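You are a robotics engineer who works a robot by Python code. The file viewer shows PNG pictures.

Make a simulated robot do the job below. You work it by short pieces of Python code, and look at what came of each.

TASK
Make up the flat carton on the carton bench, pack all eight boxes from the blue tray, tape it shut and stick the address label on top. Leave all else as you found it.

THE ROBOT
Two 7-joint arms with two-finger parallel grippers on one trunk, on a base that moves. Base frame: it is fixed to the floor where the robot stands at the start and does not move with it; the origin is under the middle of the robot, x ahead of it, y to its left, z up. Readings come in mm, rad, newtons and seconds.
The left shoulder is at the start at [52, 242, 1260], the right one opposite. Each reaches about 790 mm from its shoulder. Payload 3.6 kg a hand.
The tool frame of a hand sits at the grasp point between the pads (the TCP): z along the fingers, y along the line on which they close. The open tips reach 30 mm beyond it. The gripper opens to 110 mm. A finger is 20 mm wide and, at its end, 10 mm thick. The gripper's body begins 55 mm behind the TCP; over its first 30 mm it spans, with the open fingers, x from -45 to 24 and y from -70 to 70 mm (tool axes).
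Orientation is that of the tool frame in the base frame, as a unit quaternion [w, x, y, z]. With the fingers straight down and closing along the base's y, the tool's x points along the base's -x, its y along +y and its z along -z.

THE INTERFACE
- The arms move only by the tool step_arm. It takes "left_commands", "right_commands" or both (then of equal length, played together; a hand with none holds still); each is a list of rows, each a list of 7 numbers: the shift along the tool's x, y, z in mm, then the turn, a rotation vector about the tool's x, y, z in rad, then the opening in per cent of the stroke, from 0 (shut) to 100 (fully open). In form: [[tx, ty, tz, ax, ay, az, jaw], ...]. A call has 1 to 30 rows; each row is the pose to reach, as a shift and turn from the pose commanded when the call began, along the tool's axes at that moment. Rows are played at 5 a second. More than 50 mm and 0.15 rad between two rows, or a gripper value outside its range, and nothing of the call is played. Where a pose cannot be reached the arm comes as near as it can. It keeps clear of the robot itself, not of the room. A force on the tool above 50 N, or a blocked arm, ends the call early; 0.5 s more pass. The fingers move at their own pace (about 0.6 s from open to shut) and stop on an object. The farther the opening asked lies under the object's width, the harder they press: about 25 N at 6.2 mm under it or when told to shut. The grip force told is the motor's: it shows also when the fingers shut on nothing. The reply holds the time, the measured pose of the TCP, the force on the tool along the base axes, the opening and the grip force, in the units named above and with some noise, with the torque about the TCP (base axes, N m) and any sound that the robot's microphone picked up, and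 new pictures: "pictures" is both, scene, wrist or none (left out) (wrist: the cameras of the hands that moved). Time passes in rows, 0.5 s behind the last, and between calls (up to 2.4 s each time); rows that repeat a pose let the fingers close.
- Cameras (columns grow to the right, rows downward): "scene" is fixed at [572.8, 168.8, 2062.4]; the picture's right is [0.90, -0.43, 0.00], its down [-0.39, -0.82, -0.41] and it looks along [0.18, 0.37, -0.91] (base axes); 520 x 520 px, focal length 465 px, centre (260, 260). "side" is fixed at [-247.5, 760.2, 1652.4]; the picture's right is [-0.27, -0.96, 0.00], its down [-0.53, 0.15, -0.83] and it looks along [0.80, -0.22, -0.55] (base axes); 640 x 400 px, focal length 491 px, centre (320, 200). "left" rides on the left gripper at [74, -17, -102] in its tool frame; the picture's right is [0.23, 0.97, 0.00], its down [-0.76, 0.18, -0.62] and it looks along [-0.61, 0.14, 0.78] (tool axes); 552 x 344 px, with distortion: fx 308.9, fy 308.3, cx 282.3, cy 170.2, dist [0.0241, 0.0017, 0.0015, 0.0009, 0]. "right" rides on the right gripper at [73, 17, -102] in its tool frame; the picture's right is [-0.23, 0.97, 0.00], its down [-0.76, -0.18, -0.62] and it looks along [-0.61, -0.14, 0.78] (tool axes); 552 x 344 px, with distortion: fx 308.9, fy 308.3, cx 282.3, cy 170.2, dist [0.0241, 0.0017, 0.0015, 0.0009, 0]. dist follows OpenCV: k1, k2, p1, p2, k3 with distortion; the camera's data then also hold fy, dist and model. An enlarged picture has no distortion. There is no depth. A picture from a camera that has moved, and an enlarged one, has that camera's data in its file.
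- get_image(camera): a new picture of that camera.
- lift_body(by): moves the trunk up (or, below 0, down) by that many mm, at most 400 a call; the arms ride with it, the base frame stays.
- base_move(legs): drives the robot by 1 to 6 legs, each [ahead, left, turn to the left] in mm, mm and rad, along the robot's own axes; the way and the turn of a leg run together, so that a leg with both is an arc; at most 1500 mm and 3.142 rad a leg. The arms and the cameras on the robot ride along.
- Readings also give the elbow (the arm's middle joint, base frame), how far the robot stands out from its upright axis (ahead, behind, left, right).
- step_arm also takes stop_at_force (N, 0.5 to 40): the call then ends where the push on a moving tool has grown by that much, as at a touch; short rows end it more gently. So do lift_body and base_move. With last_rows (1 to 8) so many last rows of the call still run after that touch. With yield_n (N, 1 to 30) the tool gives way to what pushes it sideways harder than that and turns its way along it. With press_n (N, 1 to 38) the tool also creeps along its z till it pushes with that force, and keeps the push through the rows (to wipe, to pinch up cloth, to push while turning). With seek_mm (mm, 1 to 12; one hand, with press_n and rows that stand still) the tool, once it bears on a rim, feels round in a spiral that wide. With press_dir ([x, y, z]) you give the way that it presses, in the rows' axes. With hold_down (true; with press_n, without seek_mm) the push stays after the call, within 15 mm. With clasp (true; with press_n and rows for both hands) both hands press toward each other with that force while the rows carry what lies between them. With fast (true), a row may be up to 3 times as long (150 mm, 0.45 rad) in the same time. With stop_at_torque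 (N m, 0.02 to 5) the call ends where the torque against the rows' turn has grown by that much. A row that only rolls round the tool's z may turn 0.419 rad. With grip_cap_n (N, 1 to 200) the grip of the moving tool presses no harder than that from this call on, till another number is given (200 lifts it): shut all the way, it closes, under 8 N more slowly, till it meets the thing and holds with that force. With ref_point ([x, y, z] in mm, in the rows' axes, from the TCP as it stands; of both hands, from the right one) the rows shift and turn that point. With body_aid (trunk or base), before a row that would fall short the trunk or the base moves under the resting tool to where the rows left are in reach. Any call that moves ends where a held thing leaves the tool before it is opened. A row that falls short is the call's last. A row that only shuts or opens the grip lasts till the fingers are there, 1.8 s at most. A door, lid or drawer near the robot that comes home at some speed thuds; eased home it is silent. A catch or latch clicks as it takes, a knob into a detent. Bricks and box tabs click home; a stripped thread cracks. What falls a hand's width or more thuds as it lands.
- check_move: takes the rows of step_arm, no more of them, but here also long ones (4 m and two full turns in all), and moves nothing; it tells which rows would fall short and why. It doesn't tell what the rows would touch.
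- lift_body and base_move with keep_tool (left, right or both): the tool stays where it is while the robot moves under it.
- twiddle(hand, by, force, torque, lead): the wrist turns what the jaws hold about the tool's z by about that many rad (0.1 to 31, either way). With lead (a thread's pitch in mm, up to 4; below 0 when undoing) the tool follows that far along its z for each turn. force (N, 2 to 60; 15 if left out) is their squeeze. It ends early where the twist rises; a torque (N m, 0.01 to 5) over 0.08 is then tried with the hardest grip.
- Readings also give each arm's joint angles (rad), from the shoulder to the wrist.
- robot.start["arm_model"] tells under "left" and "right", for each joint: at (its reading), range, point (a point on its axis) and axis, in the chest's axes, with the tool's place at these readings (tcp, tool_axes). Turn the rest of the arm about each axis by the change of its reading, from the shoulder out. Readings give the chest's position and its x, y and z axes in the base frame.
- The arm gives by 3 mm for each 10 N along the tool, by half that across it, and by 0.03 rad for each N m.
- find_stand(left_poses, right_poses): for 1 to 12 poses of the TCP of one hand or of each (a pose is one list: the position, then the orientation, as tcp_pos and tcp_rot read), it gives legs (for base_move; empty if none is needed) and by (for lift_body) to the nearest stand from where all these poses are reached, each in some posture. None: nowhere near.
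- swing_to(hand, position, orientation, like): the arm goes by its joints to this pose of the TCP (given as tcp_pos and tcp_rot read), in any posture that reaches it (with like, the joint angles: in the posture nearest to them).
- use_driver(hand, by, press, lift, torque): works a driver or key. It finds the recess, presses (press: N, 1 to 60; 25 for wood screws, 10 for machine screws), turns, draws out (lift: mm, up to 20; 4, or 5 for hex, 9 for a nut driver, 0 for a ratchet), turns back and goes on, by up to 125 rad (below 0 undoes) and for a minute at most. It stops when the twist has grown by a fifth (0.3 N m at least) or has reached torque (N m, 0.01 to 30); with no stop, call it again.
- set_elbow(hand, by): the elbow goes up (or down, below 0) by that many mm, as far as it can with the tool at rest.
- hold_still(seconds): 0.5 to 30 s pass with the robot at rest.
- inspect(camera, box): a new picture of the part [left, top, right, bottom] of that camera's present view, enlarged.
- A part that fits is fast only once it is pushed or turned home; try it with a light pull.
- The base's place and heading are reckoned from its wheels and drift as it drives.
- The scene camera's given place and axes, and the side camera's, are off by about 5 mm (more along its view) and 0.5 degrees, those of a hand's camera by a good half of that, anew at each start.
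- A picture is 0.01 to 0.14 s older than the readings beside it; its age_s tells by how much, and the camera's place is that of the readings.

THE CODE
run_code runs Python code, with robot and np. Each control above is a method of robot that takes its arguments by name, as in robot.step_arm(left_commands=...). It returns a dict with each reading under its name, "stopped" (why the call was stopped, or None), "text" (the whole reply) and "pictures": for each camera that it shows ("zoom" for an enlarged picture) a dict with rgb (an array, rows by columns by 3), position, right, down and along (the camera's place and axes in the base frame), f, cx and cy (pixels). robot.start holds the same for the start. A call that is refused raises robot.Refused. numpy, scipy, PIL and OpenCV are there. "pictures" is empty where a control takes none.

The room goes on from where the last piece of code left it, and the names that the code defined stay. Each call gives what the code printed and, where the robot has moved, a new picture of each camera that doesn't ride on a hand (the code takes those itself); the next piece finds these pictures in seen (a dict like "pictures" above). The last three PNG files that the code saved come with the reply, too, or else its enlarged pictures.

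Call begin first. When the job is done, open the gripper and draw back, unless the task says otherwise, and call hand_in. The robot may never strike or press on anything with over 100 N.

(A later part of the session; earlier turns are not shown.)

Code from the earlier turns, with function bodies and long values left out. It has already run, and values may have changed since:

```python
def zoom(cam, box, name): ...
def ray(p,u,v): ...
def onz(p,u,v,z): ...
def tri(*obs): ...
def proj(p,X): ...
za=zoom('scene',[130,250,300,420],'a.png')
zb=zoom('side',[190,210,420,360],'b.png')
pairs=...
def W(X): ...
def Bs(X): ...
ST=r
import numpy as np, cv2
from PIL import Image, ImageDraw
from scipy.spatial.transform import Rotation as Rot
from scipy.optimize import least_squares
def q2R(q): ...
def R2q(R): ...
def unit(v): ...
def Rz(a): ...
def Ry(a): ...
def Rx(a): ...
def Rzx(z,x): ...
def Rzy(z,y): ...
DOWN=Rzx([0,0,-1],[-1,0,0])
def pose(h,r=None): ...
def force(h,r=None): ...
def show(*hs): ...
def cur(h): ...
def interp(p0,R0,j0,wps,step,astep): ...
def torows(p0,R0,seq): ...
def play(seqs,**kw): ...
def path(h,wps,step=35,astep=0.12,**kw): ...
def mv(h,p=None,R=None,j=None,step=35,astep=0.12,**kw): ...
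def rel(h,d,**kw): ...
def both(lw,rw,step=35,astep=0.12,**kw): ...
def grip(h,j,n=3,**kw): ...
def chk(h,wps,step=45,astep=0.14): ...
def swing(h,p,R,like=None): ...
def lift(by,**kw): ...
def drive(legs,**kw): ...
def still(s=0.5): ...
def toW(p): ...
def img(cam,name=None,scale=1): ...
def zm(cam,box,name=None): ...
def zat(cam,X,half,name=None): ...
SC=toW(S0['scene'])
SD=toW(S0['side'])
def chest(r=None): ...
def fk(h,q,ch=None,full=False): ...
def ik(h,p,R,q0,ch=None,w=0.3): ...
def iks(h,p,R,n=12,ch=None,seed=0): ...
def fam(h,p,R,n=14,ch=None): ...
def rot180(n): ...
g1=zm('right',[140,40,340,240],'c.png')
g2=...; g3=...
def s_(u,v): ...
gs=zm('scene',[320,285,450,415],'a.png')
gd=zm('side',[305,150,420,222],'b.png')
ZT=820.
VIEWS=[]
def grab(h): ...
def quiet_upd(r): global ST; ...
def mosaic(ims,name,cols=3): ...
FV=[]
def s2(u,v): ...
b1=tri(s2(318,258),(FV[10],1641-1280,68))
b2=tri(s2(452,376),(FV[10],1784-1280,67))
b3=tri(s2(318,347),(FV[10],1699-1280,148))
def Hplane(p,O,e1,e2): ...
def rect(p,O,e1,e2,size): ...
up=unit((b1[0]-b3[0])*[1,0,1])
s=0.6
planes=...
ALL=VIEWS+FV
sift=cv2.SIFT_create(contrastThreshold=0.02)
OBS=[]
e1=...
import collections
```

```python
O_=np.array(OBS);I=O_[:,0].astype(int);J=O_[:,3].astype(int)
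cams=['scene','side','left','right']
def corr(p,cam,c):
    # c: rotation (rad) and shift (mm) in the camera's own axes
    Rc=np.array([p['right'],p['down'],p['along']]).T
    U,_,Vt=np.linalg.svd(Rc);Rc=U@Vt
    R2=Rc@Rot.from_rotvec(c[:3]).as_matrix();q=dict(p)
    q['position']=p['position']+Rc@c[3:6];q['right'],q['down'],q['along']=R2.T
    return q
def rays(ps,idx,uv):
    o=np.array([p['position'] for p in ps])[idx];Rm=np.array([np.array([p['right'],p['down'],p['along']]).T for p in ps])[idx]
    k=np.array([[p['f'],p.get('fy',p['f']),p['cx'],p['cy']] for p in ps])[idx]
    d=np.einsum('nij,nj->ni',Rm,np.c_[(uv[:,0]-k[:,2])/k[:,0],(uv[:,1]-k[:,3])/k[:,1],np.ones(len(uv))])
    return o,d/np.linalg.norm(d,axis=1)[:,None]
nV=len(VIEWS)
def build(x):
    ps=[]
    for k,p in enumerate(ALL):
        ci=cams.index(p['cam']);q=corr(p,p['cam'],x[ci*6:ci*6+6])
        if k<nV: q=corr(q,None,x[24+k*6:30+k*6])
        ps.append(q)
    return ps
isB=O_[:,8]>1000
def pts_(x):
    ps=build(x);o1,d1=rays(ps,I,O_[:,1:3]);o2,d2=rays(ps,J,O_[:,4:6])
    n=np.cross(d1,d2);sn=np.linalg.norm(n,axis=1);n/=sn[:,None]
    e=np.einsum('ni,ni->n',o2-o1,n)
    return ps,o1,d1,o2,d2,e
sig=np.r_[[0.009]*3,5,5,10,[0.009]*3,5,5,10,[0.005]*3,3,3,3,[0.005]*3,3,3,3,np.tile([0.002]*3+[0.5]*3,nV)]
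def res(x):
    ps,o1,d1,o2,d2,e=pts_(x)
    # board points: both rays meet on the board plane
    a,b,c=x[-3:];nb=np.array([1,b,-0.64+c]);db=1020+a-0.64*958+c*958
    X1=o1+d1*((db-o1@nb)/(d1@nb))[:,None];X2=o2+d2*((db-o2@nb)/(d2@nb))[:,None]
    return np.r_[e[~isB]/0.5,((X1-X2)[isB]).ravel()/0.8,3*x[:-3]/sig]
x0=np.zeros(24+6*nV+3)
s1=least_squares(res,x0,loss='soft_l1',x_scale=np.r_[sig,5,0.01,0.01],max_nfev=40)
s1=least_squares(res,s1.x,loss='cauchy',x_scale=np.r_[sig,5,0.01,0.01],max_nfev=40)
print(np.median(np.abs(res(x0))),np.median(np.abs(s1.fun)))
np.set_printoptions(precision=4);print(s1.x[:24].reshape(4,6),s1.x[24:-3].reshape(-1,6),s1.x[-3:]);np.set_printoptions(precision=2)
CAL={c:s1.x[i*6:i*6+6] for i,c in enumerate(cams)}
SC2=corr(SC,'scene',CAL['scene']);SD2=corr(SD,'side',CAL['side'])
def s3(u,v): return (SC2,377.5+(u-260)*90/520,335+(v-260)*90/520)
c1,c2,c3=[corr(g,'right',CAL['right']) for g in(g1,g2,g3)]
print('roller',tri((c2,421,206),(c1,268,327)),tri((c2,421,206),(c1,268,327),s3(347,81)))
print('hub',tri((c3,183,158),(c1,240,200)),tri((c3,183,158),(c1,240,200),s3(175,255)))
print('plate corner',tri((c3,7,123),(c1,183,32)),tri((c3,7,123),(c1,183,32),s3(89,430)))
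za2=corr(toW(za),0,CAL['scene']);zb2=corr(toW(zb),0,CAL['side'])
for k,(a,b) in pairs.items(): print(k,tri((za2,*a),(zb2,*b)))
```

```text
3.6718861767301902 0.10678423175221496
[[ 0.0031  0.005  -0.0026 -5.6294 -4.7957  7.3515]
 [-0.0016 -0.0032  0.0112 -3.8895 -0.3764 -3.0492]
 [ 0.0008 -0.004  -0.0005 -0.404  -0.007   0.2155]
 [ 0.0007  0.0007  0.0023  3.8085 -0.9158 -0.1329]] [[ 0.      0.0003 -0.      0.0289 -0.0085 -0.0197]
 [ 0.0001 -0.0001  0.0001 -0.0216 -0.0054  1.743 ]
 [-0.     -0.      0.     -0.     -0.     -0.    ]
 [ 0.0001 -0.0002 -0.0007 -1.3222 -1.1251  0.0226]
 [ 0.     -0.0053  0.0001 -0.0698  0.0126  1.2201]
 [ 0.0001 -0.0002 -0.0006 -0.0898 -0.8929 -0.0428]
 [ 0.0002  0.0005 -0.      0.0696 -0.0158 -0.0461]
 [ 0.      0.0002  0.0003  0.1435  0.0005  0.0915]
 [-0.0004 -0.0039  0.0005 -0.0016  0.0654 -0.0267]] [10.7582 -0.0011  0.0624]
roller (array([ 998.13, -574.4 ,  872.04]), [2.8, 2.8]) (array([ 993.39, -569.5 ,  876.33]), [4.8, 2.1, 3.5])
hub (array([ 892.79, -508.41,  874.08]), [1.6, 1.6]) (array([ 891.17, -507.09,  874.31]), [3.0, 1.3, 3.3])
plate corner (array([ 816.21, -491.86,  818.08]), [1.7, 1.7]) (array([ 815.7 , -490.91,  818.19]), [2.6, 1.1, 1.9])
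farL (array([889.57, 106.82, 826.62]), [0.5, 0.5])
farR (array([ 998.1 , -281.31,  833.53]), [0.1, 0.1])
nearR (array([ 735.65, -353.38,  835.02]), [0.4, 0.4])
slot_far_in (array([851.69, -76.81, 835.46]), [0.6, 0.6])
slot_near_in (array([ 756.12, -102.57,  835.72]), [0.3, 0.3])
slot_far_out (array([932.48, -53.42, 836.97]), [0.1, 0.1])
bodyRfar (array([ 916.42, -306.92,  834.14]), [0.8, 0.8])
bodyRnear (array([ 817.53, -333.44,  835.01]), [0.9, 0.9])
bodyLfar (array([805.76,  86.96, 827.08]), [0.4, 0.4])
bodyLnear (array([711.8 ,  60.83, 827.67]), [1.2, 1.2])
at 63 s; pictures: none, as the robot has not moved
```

```python
def tag(p,c): q=dict(p);q['cam']=c;return q
G1,G2,G3=[tag(g,'right') for g in(g1,g2,g3)];GS=tag(gs,'scene');GD=tag(gd,'side');ZA=tag(toW(za),'scene');ZB=tag(toW(zb),'side');E1=tag(e1 if isinstance(e1,dict) else g1,'right')
V2=VIEWS[2]
man=[[(G2,421,206),(G1,268,327),(GS,289.5,76.5),(GD,101,80)],[(G3,183,158),(G1,240,200),(GS,171,196),(GD,224,165)],[(G3,7,123),(G1,183,32),(GS,111.5,317),(GD,335,293)],
[(V2,37,77),(ZA,494,296),(ZB,428,49)],[(V2,134,321),(ZA,483,97),(ZB,250,36)],[(V2,481,53),(ZA,219,298),(ZB,394,208)],[(V2,453,210),(ZA,224,188),(ZB,286,197)],[(ZA,48,105),(ZB,141,337)],[(ZA,495,396),(ZB,508,57)]]
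def manres(x):
    out=[];Xs=[]
    for ob in man:
        rs=[ray(corr(p,0,x[cams.index(p['cam'])*6:][:6]),u,v) for p,u,v in ob]
        Ms=[np.eye(3)-np.outer(d,d) for o,d in rs];X=np.linalg.solve(sum(Ms),sum(M@o for M,(o,d) in zip(Ms,rs)))
        Xs.append(X)
        for M,(o,d) in zip(Ms,rs): out+=list(M@(X-o))
    return np.array(out),Xs
def res2(x):
    m,Xs=manres(x)
    return np.r_[res(x),np.tile(m/1.0,6),[(Xs[2][2]-822.5)/1.0]*6]
s2_=least_squares(res2,s1.x,loss='soft_l1',x_scale=np.r_[sig,5,0.01,0.01],max_nfev=40)
np.set_printoptions(precision=4);print(s2_.x[:24].reshape(4,6));np.set_printoptions(precision=2)
m,Xs=manres(s2_.x);print(np.linalg.norm(m.reshape(-1,3),axis=1));print(np.array(Xs))
CAL={c:s2_.x[i*6:i*6+6] for i,c in enumerate(cams)}
def img(cam,name=None,scale=1):
    p=corr(toW(robot.get_image(camera=cam)['pictures'][cam]),0,CAL[cam])
    if name:
        im=Image.fromarray(p['rgb'])
        if scale!=1: im=im.resize((int(im.width*scale),int(im.height*scale)),Image.LANCZOS)
        im.save(name)
    return p
def zm(cam,box,name=None):
    p=corr(toW(robot.inspect(camera=cam,box=[int(b) for b in box])['pictures']['zoom']),0,CAL[cam])
    if name: Image.fromarray(p['rgb']).save(name)
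    return p
SC=img('scene');SD=img('side')
# top-down map of the bench
def topdown(p,z,x0=1060,y0=420,w=1080,h=480,s=1.0,name=None,grid=50):
    im,m,H=rect(p,np.array([x0,y0,z],float),np.array([0,-s,0]),np.array([-s,0,0]),(int(w/s),int(h/s)))
    im=im.copy()
    if grid:
        for y in range(int(np.floor(y0/grid))*grid,int(y0-w),-grid):
            for x in range(int(np.floor(x0/grid))*grid,int(x0-h),-grid):
                cv2.drawMarker(im,(int(round((y0-y)/s)),int(round((x0-x)/s))),(0,255,255),cv2.MARKER_CROSS,5,1)
            cv2.putText(im,str(y),(int((y0-y)/s)-12,10),0,0.35,(255,255,0),1)
        for x in range(int(np.floor(x0/grid))*grid,int(x0-h),-grid): cv2.putText(im,str(x),(0,int((x0-x)/s)+4),0,0.35,(255,255,0),1)
    if name: Image.fromarray(im).save(name)
    return im
full0=zm('scene',[10,110,430,520])
topdown(full0,ZT,name='a.png',s=0.75)
```

```text
[[ 0.0044  0.0033 -0.0043 -0.9939 -4.1876  3.6096]
 [-0.0022 -0.0059  0.0111 -1.1072 -1.4215 -5.5802]
 [ 0.0003 -0.0037 -0.0015 -1.157  -0.7615  0.3776]
 [ 0.0001  0.0038  0.0018 -0.7566 -0.8254  2.0434]]
[1.65 1.23 0.49 0.2  0.47 0.44 0.27 0.62 0.31 1.09 0.21 1.12 0.37 0.79 1.06 0.68 0.39 0.45 0.62 0.62 0.01 0.26 0.77 0.52 0.53 0.53 0.4  0.4 ]
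[[ 992.53 -571.9   875.02]
 [ 889.71 -507.93  877.17]
 [ 815.68 -491.59  822.72]
 [ 819.58 -336.15  832.57]
 [1000.82 -283.47  831.95]
 [ 757.53 -104.44  833.52]
 [ 853.16  -78.46  833.09]
 [ 890.85  106.25  824.69]
 [ 737.24 -356.57  832.45]]
at 63 s; pictures: a.png
```

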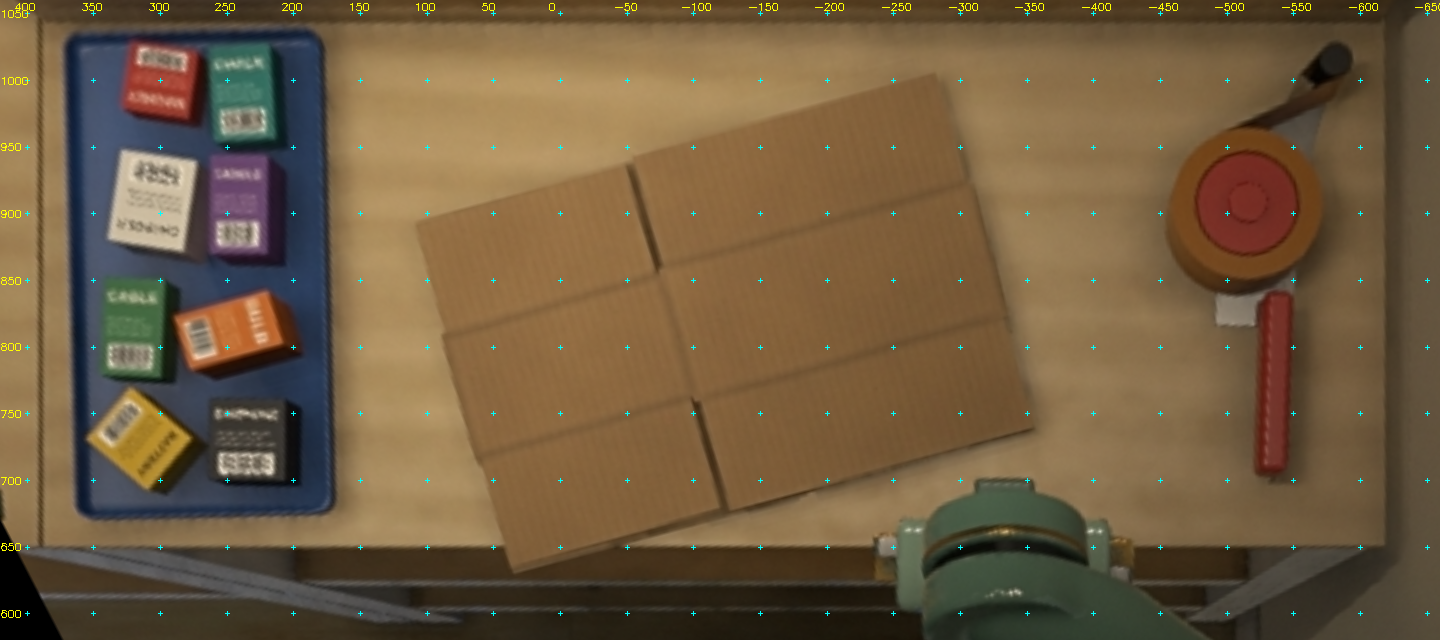

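```python
A0=np.array([760,73.5,0]);C0=np.array([868.8,-322.6,0]);v0=unit(C0-A0);u0=np.array([-v0[1],v0[0],0])
Ro=Rzx([0,0,-1],-v0)
Z=np.array([0,0,1.])
lw=[([740,150,1020],Rz(-40)@DOWN,45),(A0-v0*20+Z*960,Ro,45),(A0-v0*20+Z*865,Ro,45)]
rw=[([760,-330,1020],Rz(-40)@DOWN,45),(C0+v0*20+Z*960,Ro,45),(C0+v0*20+Z*865,Ro,45)]
print(chk('left',lw),chk('right',rw))
both(lw,rw);show()
pl=img('left','a.png',2);pr=img('right','b.png',2)
```

```text
every row is in reach every row is in reach
L p [754.2  92.6 867.4] z [-0.002, -0.001, -1.0] x [-0.268, 0.963, -0.0] F [ 0.3  0.4 -0.5] T [-0.    0.05  0.01] gap 49.1 g 0.2 elb [ 597.  333. 1080.] q [ 1.    0.4  -1.3   1.55  1.57 -1.87  0.37]
R p [ 874.5 -340.   863.3] z [-0.005, 0.002, -1.0] x [-0.272, 0.962, 0.003] F [-0.5 -0.4  0.2] T [ 0.02 -0.02  0.03] gap 48.9 g 0.1 elb [ 606. -395. 1145.] q [ 1.21  0.6  -1.4   0.9   1.78 -1.52  2.05]
at 67 s; pictures: scene, side, a.png, b.png
```

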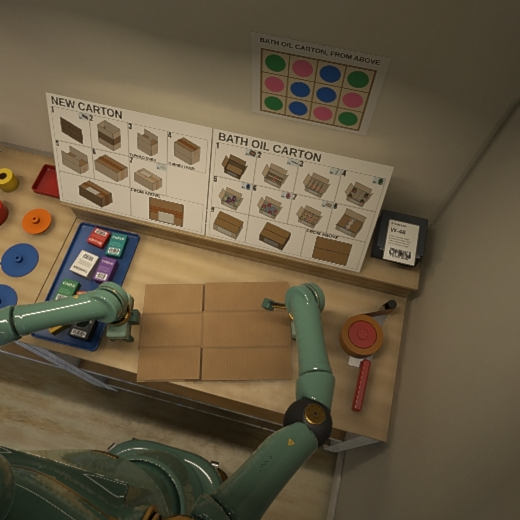

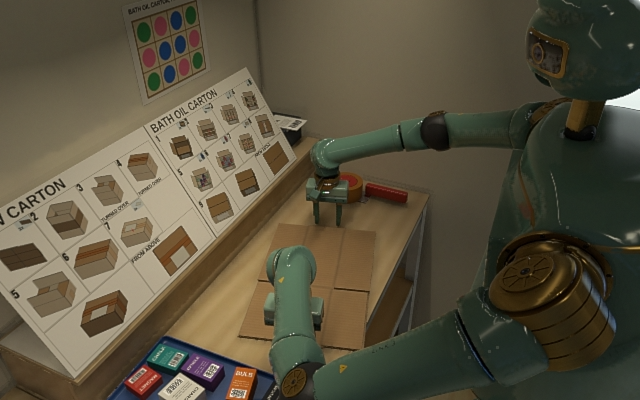

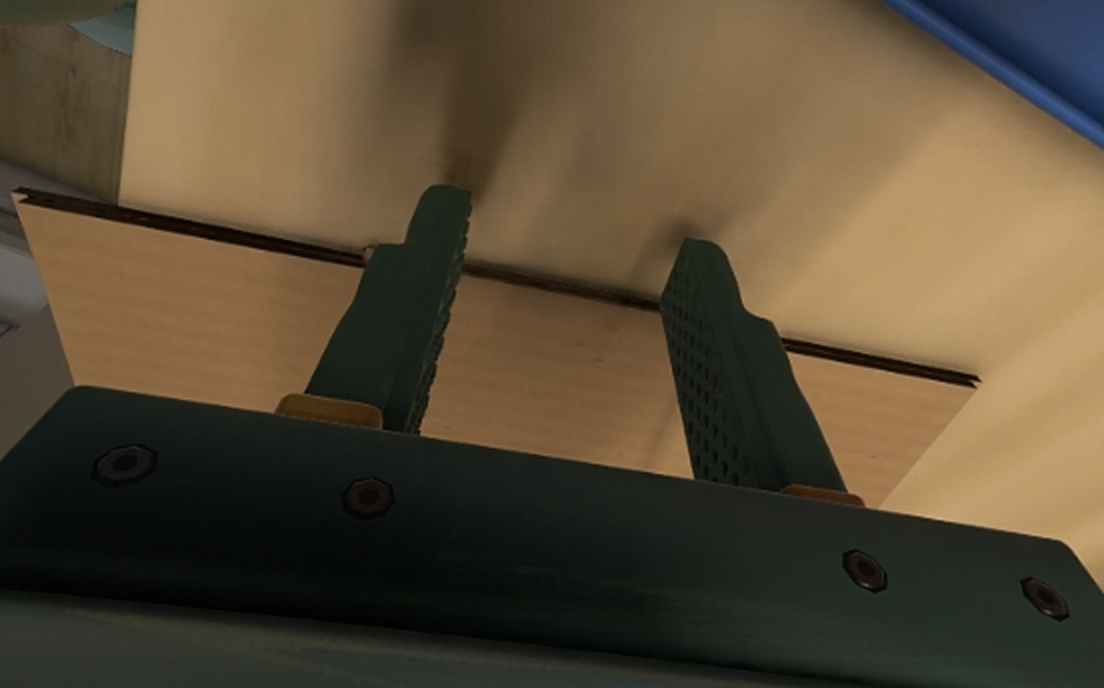

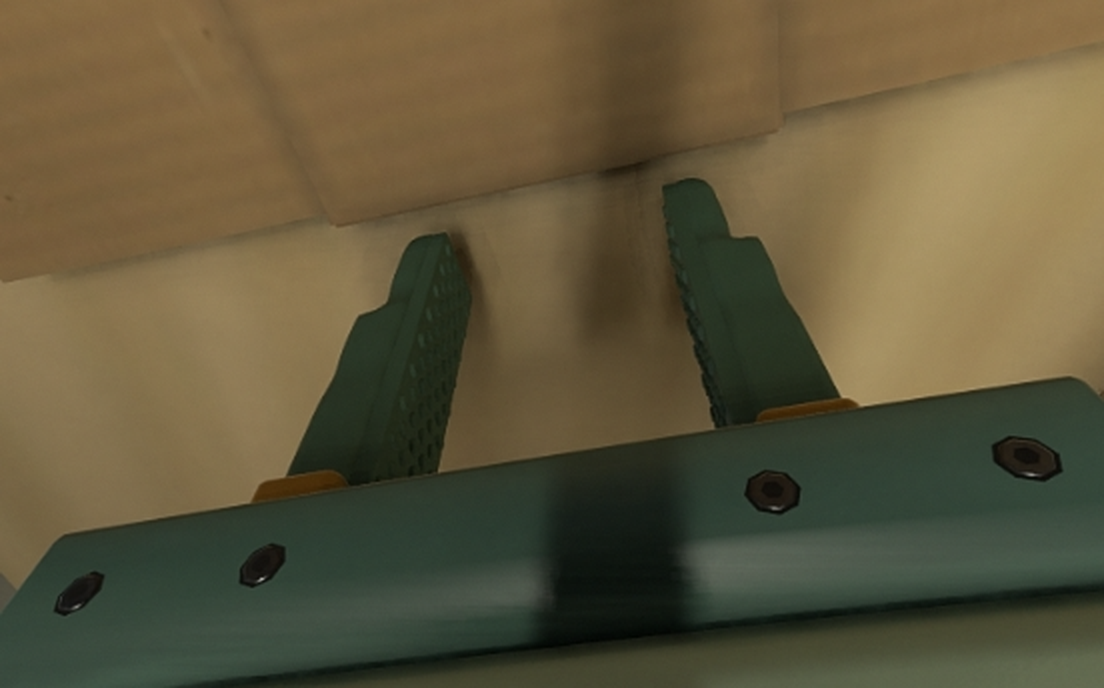

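```python
still(0.5);show()
rel('left',[0,0,-20],step=3,stop_at_force=3);rel('right',[0,0,-20],step=3,stop_at_force=3);show()
zl=pose('left')[0][2];zr=pose('right')[0][2]
both([(A0-v0*11+Z*(zl+0.6),Ro)],[(C0+v0*11+Z*(zr+0.8),Ro)],step=3);still(0.5);show()
def sq():
    a=pose('left')[0];c=pose('right')[0]
    print('dist %.1f  FL %.1f FR %.1f  Fz %.1f %.1f  z %.1f %.1f'%(np.linalg.norm(c-a)-20,-force('left')@v0,force('right')@v0,force('left')[2],force('right')[2],a[2],c[2]))
sq()
for k in range(3):
    both([(cur('left')[0]+v0*1,Ro)],[(cur('right')[0]-v0*1,Ro)]);still(0.5);sq()
    if force('right')@v0>6: break
zat('side',[815,-125,830],90,'a.png')
```

```text
L p [754.3  92.8 867.5] z [-0.002, -0.001, -1.0] x [-0.268, 0.963, -0.0] F [-0.5  0.3  0.9] T [-0.01  0.    0.04] gap 49.1 g 0.1 elb [ 597.  333. 1080.] q [ 1.    0.4  -1.3   1.55  1.57 -1.87  0.37]
R p [ 873.7 -338.   863.8] z [-0.004, -0.0, -1.0] x [-0.27, 0.963, 0.001] F [0.  0.3 0.6] T [-0.02 -0.02 -0.01] gap 48.9 g 0.1 elb [ 606. -395. 1145.] q [ 1.21  0.6  -1.4   0.9   1.78 -1.52  2.05]
STOPPED stopped in row 7 (left hand): the force on the tool changed by as much as was asked; the commanded pose now lies on the row's line, as far along as the tool got
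STOPPED stopped in row 7 (right hand): the force on the tool changed by as much as was asked; the commanded pose now lies on the row's line, as far along as the tool got
L p [755.1  92.3 850.2] z [-0.002, -0.001, -1.0] x [-0.268, 0.963, -0.0] F [-0.3  0.5  1.1] T [ 0.05 -0.04  0.03] gap 49.0 g 0.0 elb [ 591.  328. 1076.] q [ 0.97  0.38 -1.3   1.5   1.52 -1.83  0.32]
R p [ 874.4 -337.8  850.4] z [-0.005, 0.002, -1.0] x [-0.272, 0.962, 0.003] F [-1.6  0.9  0.4] T [-0.01  0.02 -0.02] gap 48.9 g 0.0 elb [ 608. -390. 1137.] q [ 1.19  0.57 -1.4   0.85  1.76 -1.49  2.01]
L p [756.3  83.7 849.9] z [-0.002, -0.001, -1.0] x [-0.268, 0.963, -0.0] F [-0.5 -0.  -0.1] T [-0.01  0.01 -0.03] gap 48.8 g 0.0 elb [ 595.  320. 1074.] q [ 0.98  0.35 -1.3   1.48  1.52 -1.83  0.33]
R p [ 872.2 -334.3  852. ] z [-0.005, 0.002, -1.0] x [-0.262, 0.965, 0.003] F [-0.6  0.4 -0.6] T [-0.   -0.01  0.  ] gap 49.0 g 0.0 elb [ 606. -388. 1142.] q [ 1.19  0.58 -1.4   0.88  1.76 -1.49  2.05]
dist 413.8  FL 0.1 FR -0.6  Fz -0.1 -0.6  z 849.9 852.0
dist 412.5  FL 0.6 FR 0.8  Fz -0.8 -0.4  z 849.8 851.7
dist 409.9  FL 0.6 FR 2.0  Fz 0.3 1.0  z 850.1 851.6
dist 409.8  FL 3.3 FR 3.2  Fz 0.6 0.2  z 850.5 851.4
at 76 s; pictures: scene, side, a.png
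```

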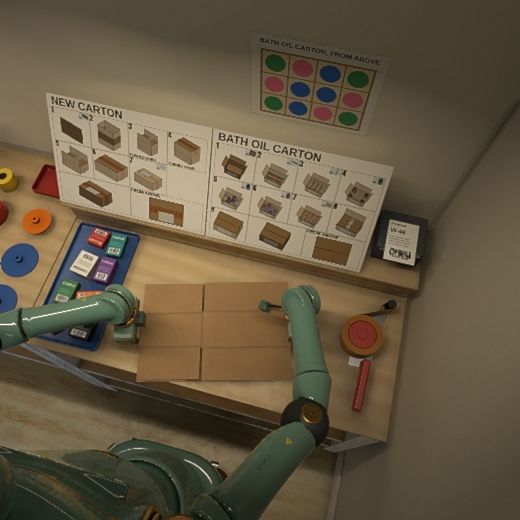

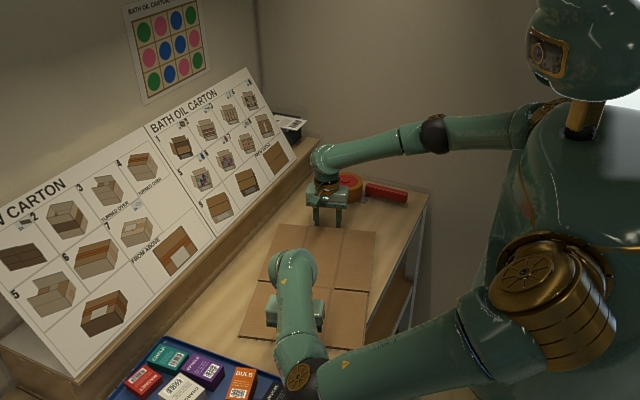

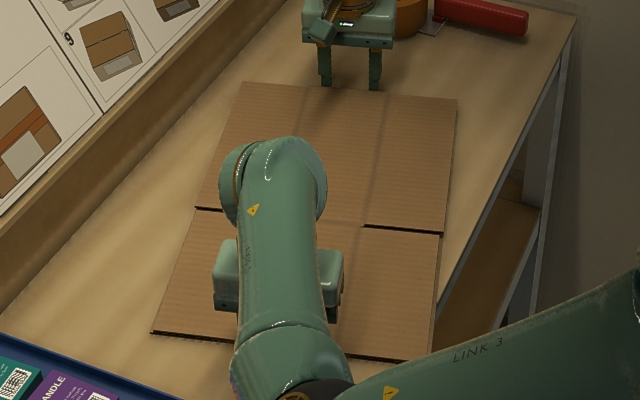

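```python
for k in range(5):
    both([(cur('left')[0]+v0*1+Z*2.5,Ro)],[(cur('right')[0]-v0*1+Z*2,Ro)]);sq()
    d=np.linalg.norm(pose('left')[0]-pose('right')[0])-20
    if force('right')@v0>25 or d<404: break
still(0.5);sq()
zat('side',[815,-125,840],90,'a.png');img('left','b.png',2);
```

```text
dist 410.2  FL 5.1 FR 5.0  Fz -0.4 -0.6  z 851.7 852.3
dist 409.3  FL 8.3 FR 8.0  Fz 0.6 -0.3  z 854.1 854.4
  !! left off by 4.9 mm 0.014 rad
  !! right off by 4.6 mm 0.012 rad
dist 408.5  FL 8.7 FR 9.8  Fz -0.5 0.1  z 854.6 857.0
  !! right off by 6.0 mm 0.013 rad
dist 408.0  FL 11.3 FR 10.8  Fz -0.5 -0.9  z 858.9 859.4
  !! left off by 6.2 mm 0.018 rad
  !! right off by 6.9 mm 0.016 rad
dist 409.1  FL 13.4 FR 12.3  Fz -1.5 -0.2  z 861.3 860.0
dist 409.0  FL 12.7 FR 11.6  Fz -0.4 0.4  z 861.4 860.4
at 80 s; pictures: scene, side, a.png, b.png
```

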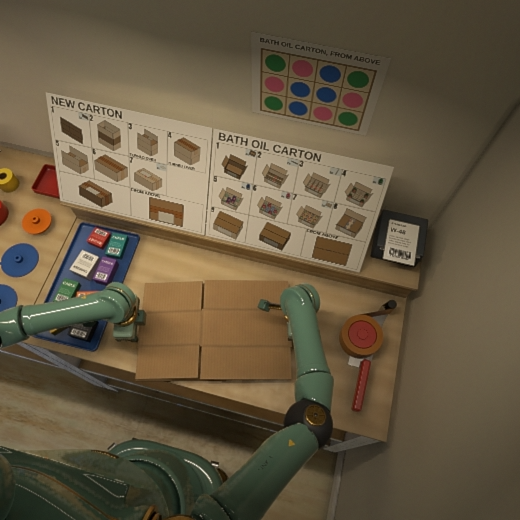

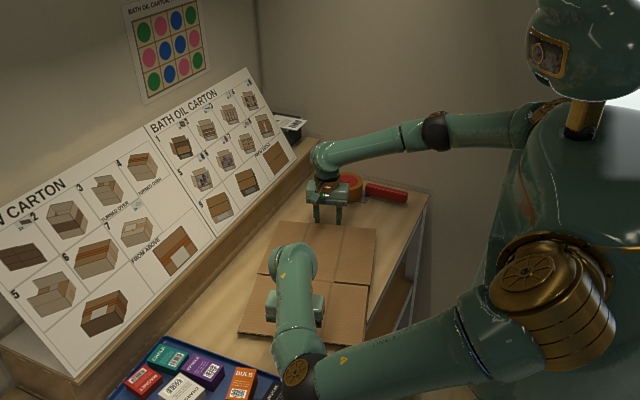

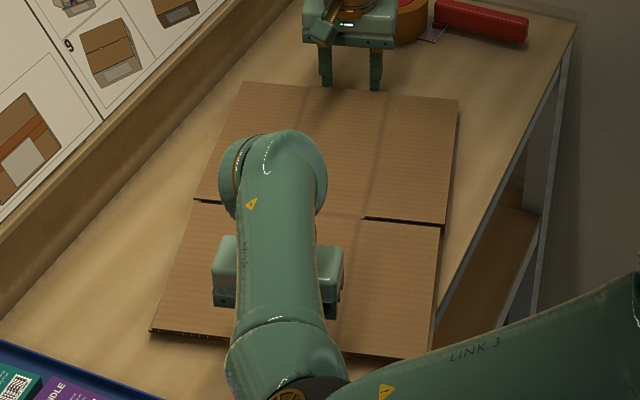

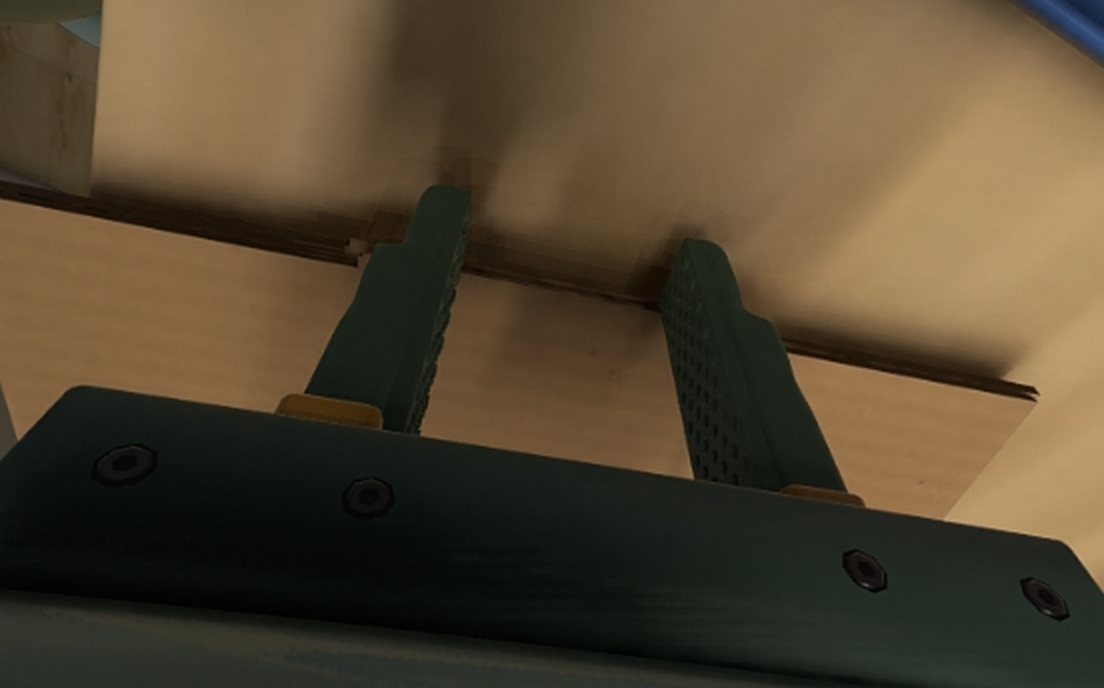

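```python
both([(cur('left')[0]+Z*18,Ro)],[(cur('right')[0]+Z*18,Ro)],step=5);sq()
for k in range(8):
    both([(cur('left')[0]+v0*1+Z*1,Ro)],[(cur('right')[0]-v0*1+Z*1,Ro)]);sq()
    d=np.linalg.norm(pose('left')[0]-pose('right')[0])-20
    if force('right')@v0>25 or d<402: break
still(0.5);sq()
zat('side',[815,-125,860],90,'a.png');img('left','b.png',2);
```

```text
!! left off by 4.2 mm 0.014 rad
  !! right off by 4.8 mm 0.012 rad
dist 404.7  FL 10.2 FR 10.7  Fz -0.4 -0.9  z 879.6 879.4
  !! left off by 4.8 mm 0.016 rad
  !! right off by 4.8 mm 0.014 rad
dist 403.2  FL 12.7 FR 13.3  Fz 0.8 1.1  z 880.0 880.3
  !! left off by 4.6 mm 0.018 rad
  !! right off by 6.4 mm 0.018 rad
dist 403.4  FL 13.1 FR 14.0  Fz 0.2 0.3  z 882.6 882.1
  !! left off by 5.5 mm 0.018 rad
  !! right off by 7.3 mm 0.017 rad
dist 403.2  FL 15.9 FR 15.2  Fz 0.6 1.8  z 882.9 882.2
  !! left off by 6.6 mm 0.020 rad
  !! right off by 7.4 mm 0.020 rad
dist 401.8  FL 17.4 FR 16.4  Fz 0.3 1.8  z 882.6 883.8
dist 401.7  FL 18.3 FR 17.0  Fz 1.5 2.7  z 882.6 883.8
at 83 s; pictures: scene, side, a.png, b.png
```

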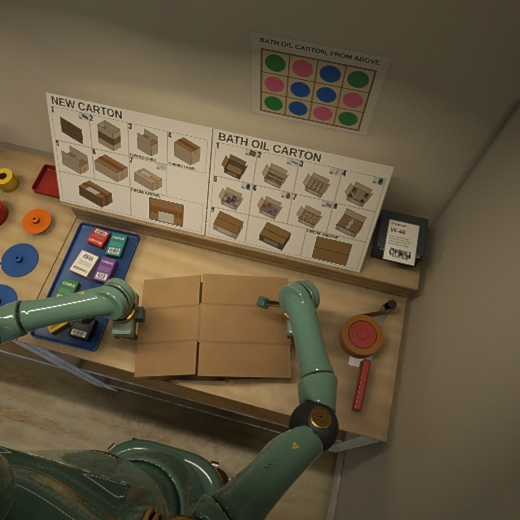

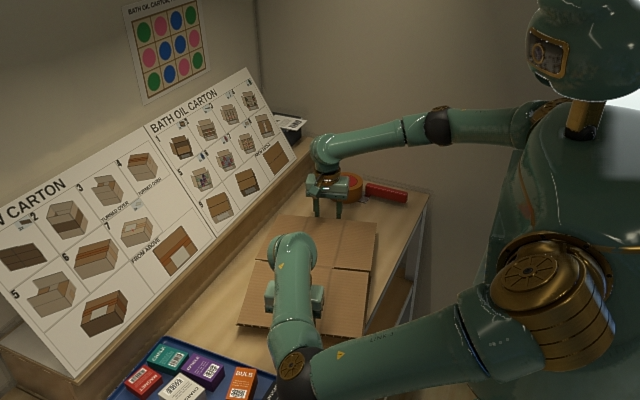

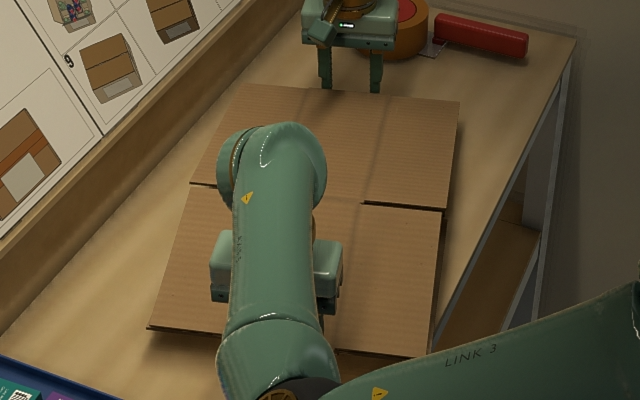

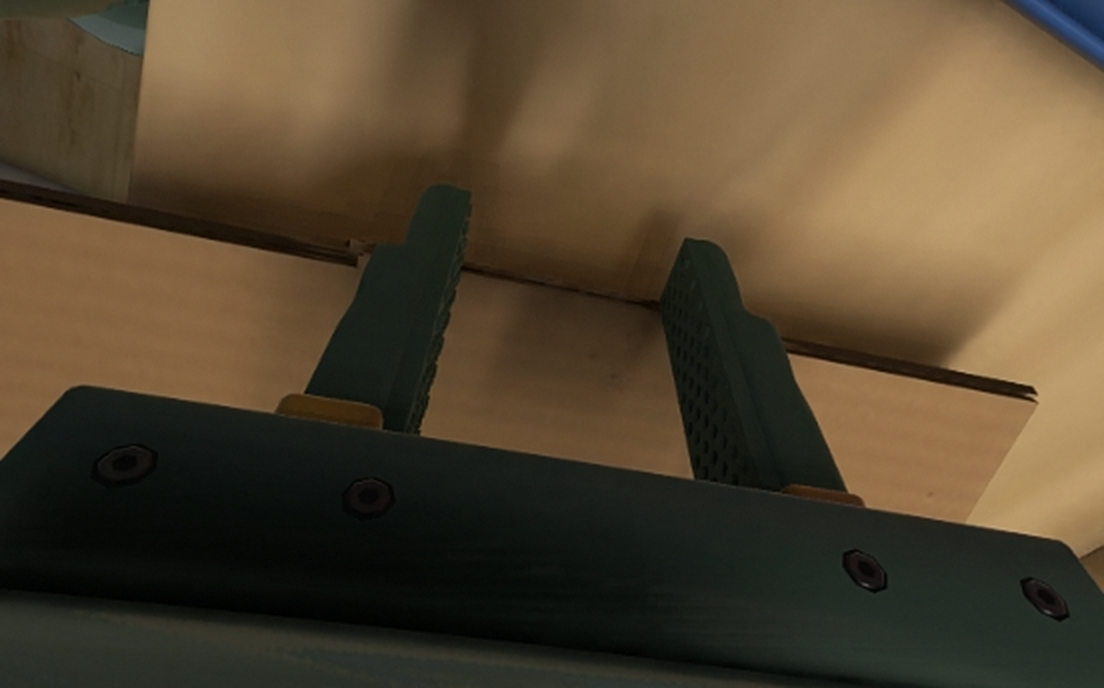

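```python
Lc,Wc=241.,169.
def dg(th): return np.sqrt(Lc**2+Wc**2+2*Lc*Wc*np.cos(np.radians(th)))
def hh(th): return Lc*Wc*np.sin(np.radians(th))/dg(th)
ctr=(cur('left')[0]+cur('right')[0])/2;ctr[2]=0
def openpose(th,pre=4,cl=6,c=None,v=None,tl=0):
    c=ctr if c is None else c; v=v0 if v is None else v
    d=dg(th)/2+10-pre; z=850+hh(th)-3+cl
    R=Rzx([0,0,-1],-v)
    Rl=Rzx(-Z*np.cos(np.radians(tl))+v*np.sin(np.radians(tl)),-v)
    tipl=c-v*(d-10)+Z*(z-30)
    return (tipl+Rl[:,0]*10-Rl[:,2]*30,Rl,45),(c+v*d+Z*z,R,45)
def runopen(ths,**k):
    s=[openpose(t,**k) for t in ths]
    play({'left':[a for a,b in s],'right':[b for a,b in s]});sq()
print(np.linalg.norm(cur('left')[0]-cur('right')[0])-20,cur('left')[0][2],dg(24),hh(24))
runopen([24,26,28,30,32,35],pre=6)
runopen([38,41,44,47,50,53,55],pre=5)
zat('side',[815,-125,900],100,'a.png');img('left','b.png',2);
```

```text
388.7761940238767 885.3000000000001 401.31980500425215 41.27874211355889
  !! left off by 4.4 mm 0.016 rad
  !! right off by 4.7 mm 0.013 rad
dist 387.7  FL 13.3 FR 11.9  Fz 2.6 2.8  z 912.8 913.0
dist 361.3  FL 9.3 FR 7.3  Fz 3.1 2.0  z 944.1 945.6
at 87 s; pictures: scene, side, a.png, b.png
```

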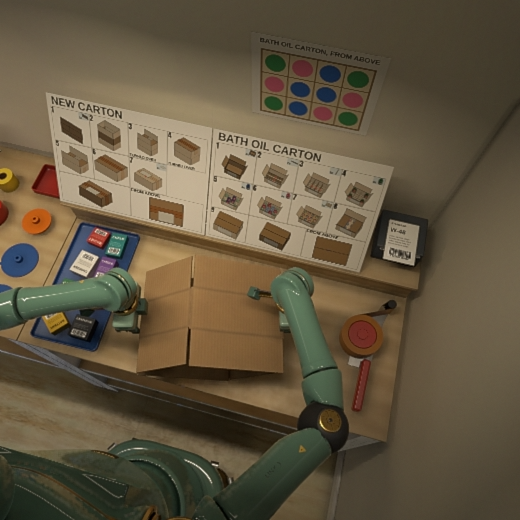

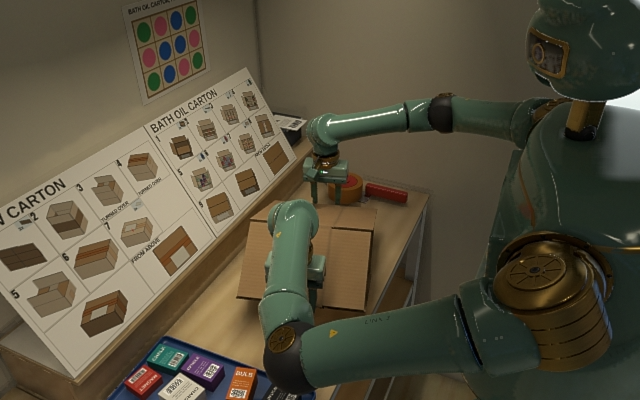

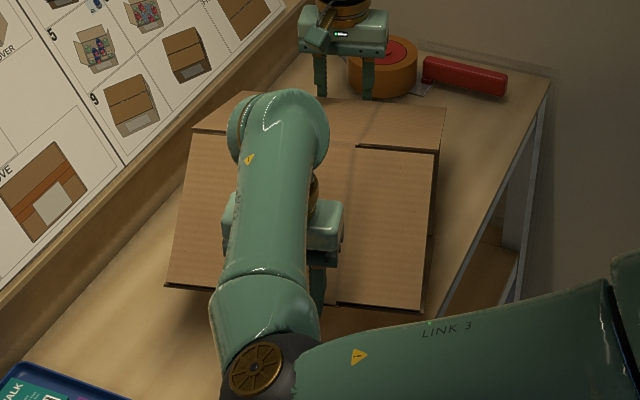

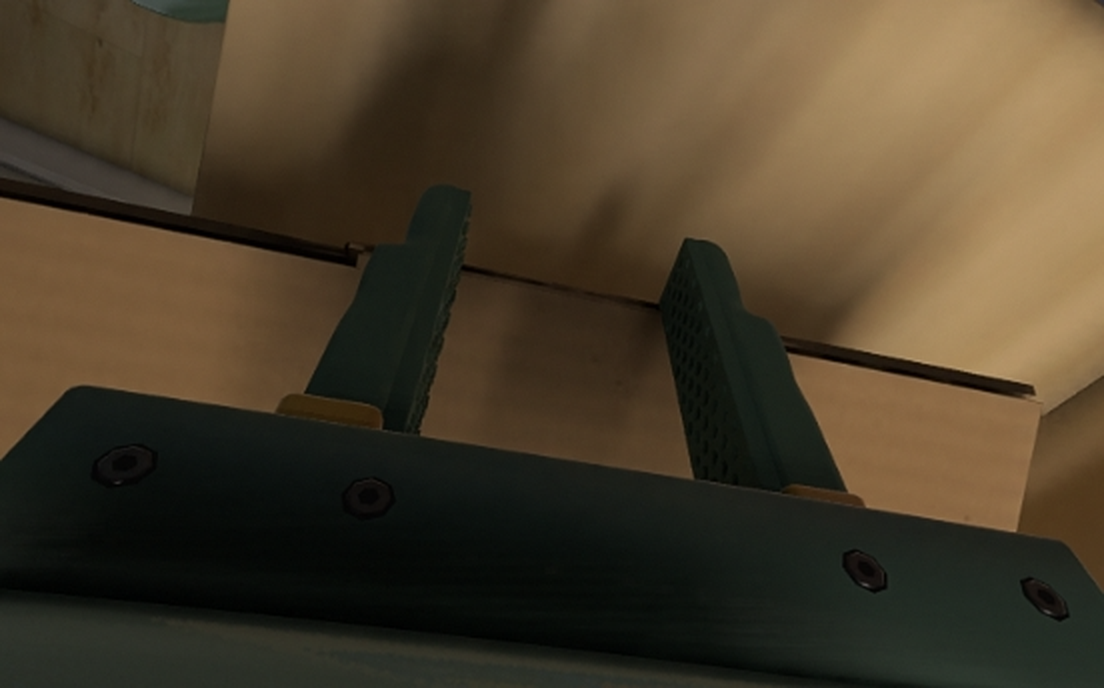

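```python
runopen([58,61,64,67,70,73],pre=4)
s=[openpose(t,pre=3,tl=(t-73)*0.35) for t in(76,79,82,85,88,90)]
play({'left':[a for a,b in s],'right':[b for a,b in s]});still(0.5);sq();show()
zat('side',[815,-125,930],100,'a.png');img('left','b.png',2);img('right','c.png',2);
```

```text
dist 326.7  FL 4.2 FR 2.9  Fz 1.3 0.2  z 970.6 969.7
dist 291.7  FL 2.5 FR 1.0  Fz -0.3 0.0  z 989.2 991.1
L p [772.5  26.6 989.2] z [0.023, -0.094, -0.995] x [-0.265, 0.959, -0.097] F [-0.3  2.5 -0.3] T [0.08 0.01 0.  ] gap 48.8 g 0.0 elb [ 639.  303. 1144.] q [ 1.24  0.29 -1.27  1.59  1.85 -2.01  0.57]
R p [ 855.1 -274.   991.1] z [-0.004, 0.003, -1.0] x [-0.264, 0.964, 0.003] F [ 0.2 -1.   0. ] T [-0.01 -0.08  0.03] gap 49.0 g 0.4 elb [ 609. -420. 1202.] q [ 1.42  0.7  -1.43  1.35  1.98 -1.84  2.52]
at 90 s; pictures: scene, side, a.png, b.png, c.png
```

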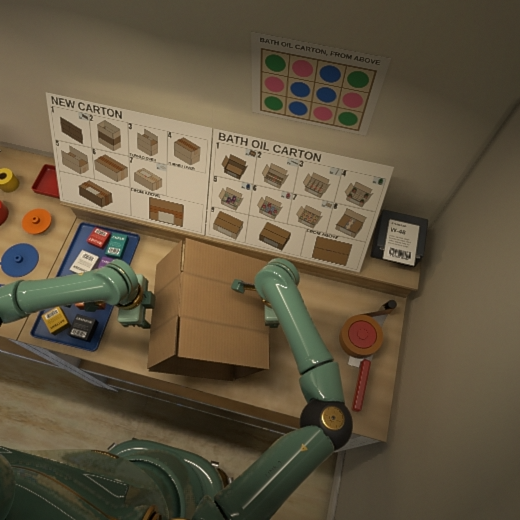

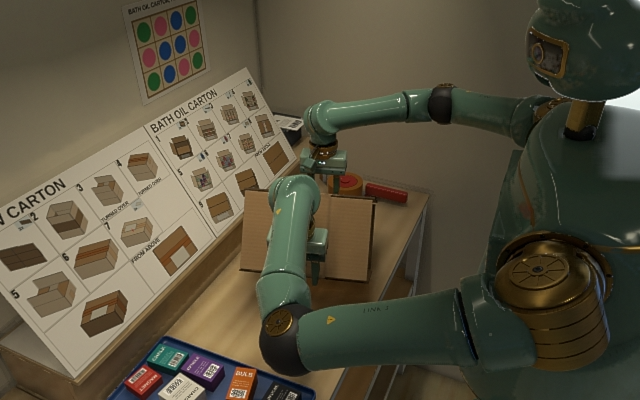

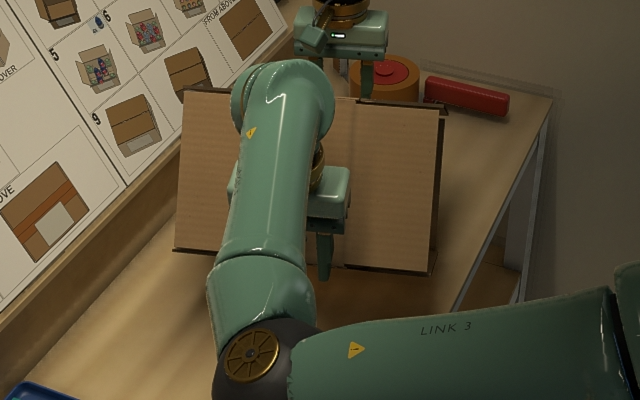

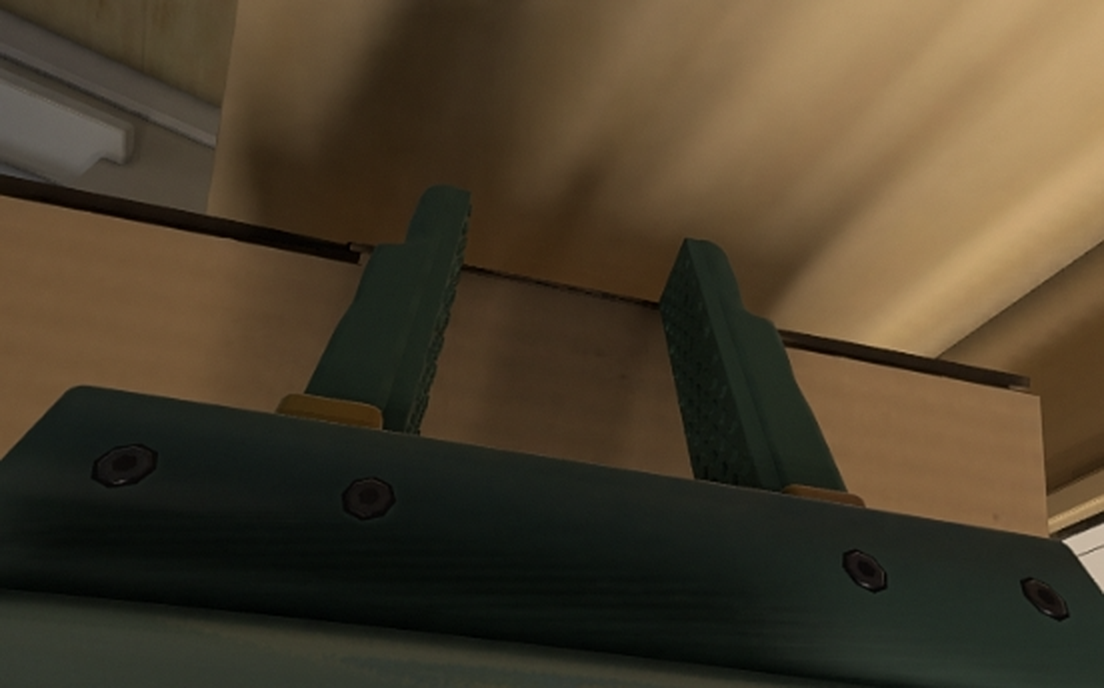

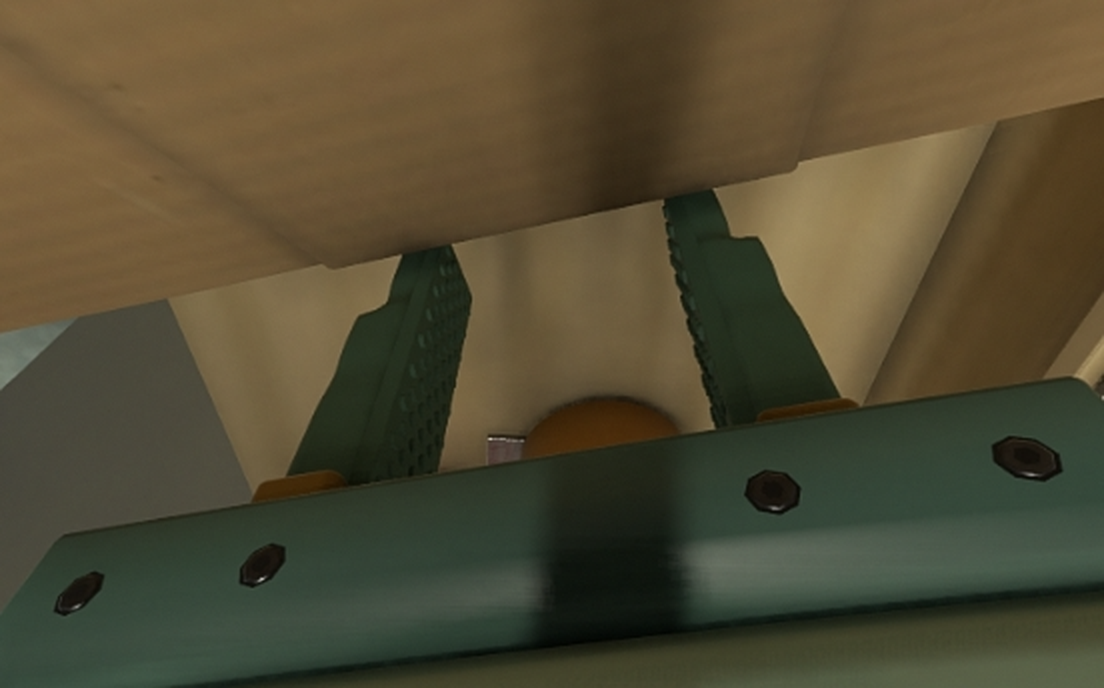

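```python
pl_,Rl_=cur('left');pr_,Rr_=cur('right')
cA=pl_-Rl_[:,0]*10+Rl_[:,2]*27;cC=pr_+Rr_[:,0]*10+Rr_[:,2]*22
print(cA,cC,np.linalg.norm(cA-cC))
sA=(cA-ctr)@v0;sC=(cC-ctr)@v0
sB=sA+np.sqrt(Lc**2-(cA[2]-ZT)**2);print(sA,sB,sC)
Bp=ctr+v0*sB+Z*ZT
def rollpose(a,f):
    Rr=Rot.from_rotvec(-u0*np.radians(a)).as_matrix()
    a_=Bp+Rr@(cA-Bp)+v0*30*f; c_=Bp+Rr@(cC-Bp)+v0*30*f
    dd=unit(c_-a_); c_=c_-dd*8*f
    Rl=Rot.from_rotvec(-u0*np.radians(a*0.9)).as_matrix()@Rl_; R2=Rot.from_rotvec(-u0*np.radians(a*0.5)).as_matrix()@Rr_
    return (a_+Rl[:,0]*10-Rl[:,2]*27,Rl,45),(c_-R2[:,0]*10-R2[:,2]*22,R2,45),a_,c_
for a in(0,15,31): 
    x=rollpose(a,a/31);print(a,x[2],x[3],x[0][1][:,2],x[1][1][:,2])
print(chk('left',[rollpose(a,a/31)[0] for a in(10,20,31)]),chk('right',[rollpose(a,a/31)[1] for a in(10,20,31)]))
```

```text
[776.13  14.78 964.35] [ 852.59 -263.58  969.37] 288.7046937447248
-144.4860474414805 48.4989072716817 144.17506582298512
0 [776.13  14.78 964.35] [ 852.59 -263.58  969.37] [ 0.03 -0.1  -0.99] [ 0.  0. -1.]
15 [771.82  30.46 909.49] [ 844.34 -233.56  987.98] [ 0.09 -0.32 -0.94] [ 0.03 -0.13 -0.99]
31 [771.69  30.96 844.34] [ 834.74 -198.6   993.07] [ 0.15 -0.54 -0.83] [ 0.07 -0.26 -0.96]
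every row is in reach every row is in reach
at 90 s; pictures: scene, side
```

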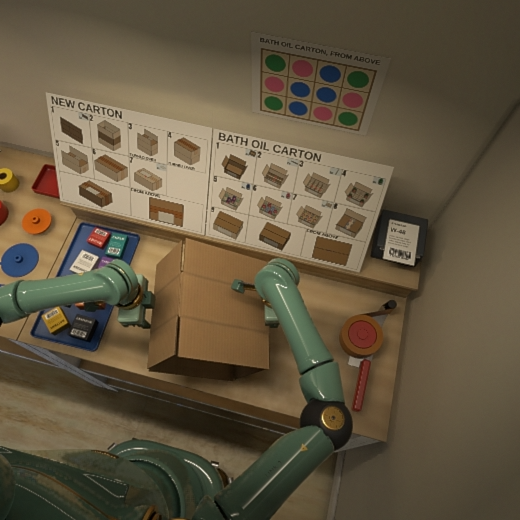

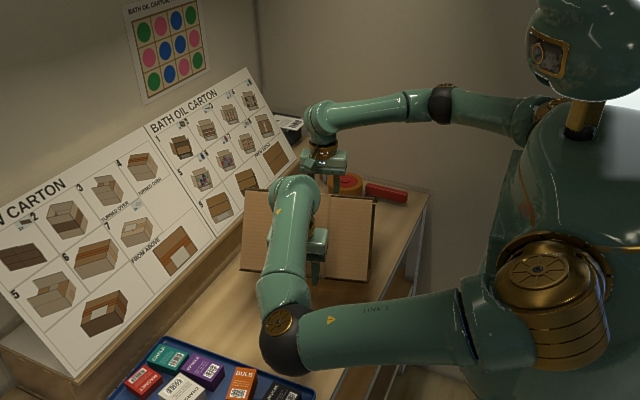

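```python
s=[rollpose(a,a/31.5) for a in np.linspace(1.5,31.5,21)]
play({'left':[x[0] for x in s],'right':[x[1] for x in s]});show()
zat('side',[815,-100,900],100,'a.png');img('left','b.png',2);img('right','c.png',2);
```

```text
L p [766.1  54.1 859.6] z [0.151, -0.541, -0.828] x [-0.219, 0.798, -0.561] F [-0.4  0.6 -0.9] T [ 0.06 -0.03  0.02] gap 48.8 g 0.0 elb [ 535.  363. 1032.] q [ 0.7   0.48 -0.99  1.6   1.38 -1.24 -0.18]
R p [ 835.1 -201.4 1017. ] z [0.068, -0.262, -0.963] x [-0.255, 0.928, -0.27] F [ 0.4 -0.3  1.3] T [-0.01 -0.02 -0.03] gap 49.0 g 0.1 elb [ 640. -375. 1231.] q [ 1.57  0.52 -1.62  1.51  1.97 -2.03  2.97]
at 95 s; pictures: scene, side, a.png, b.png, c.png
```

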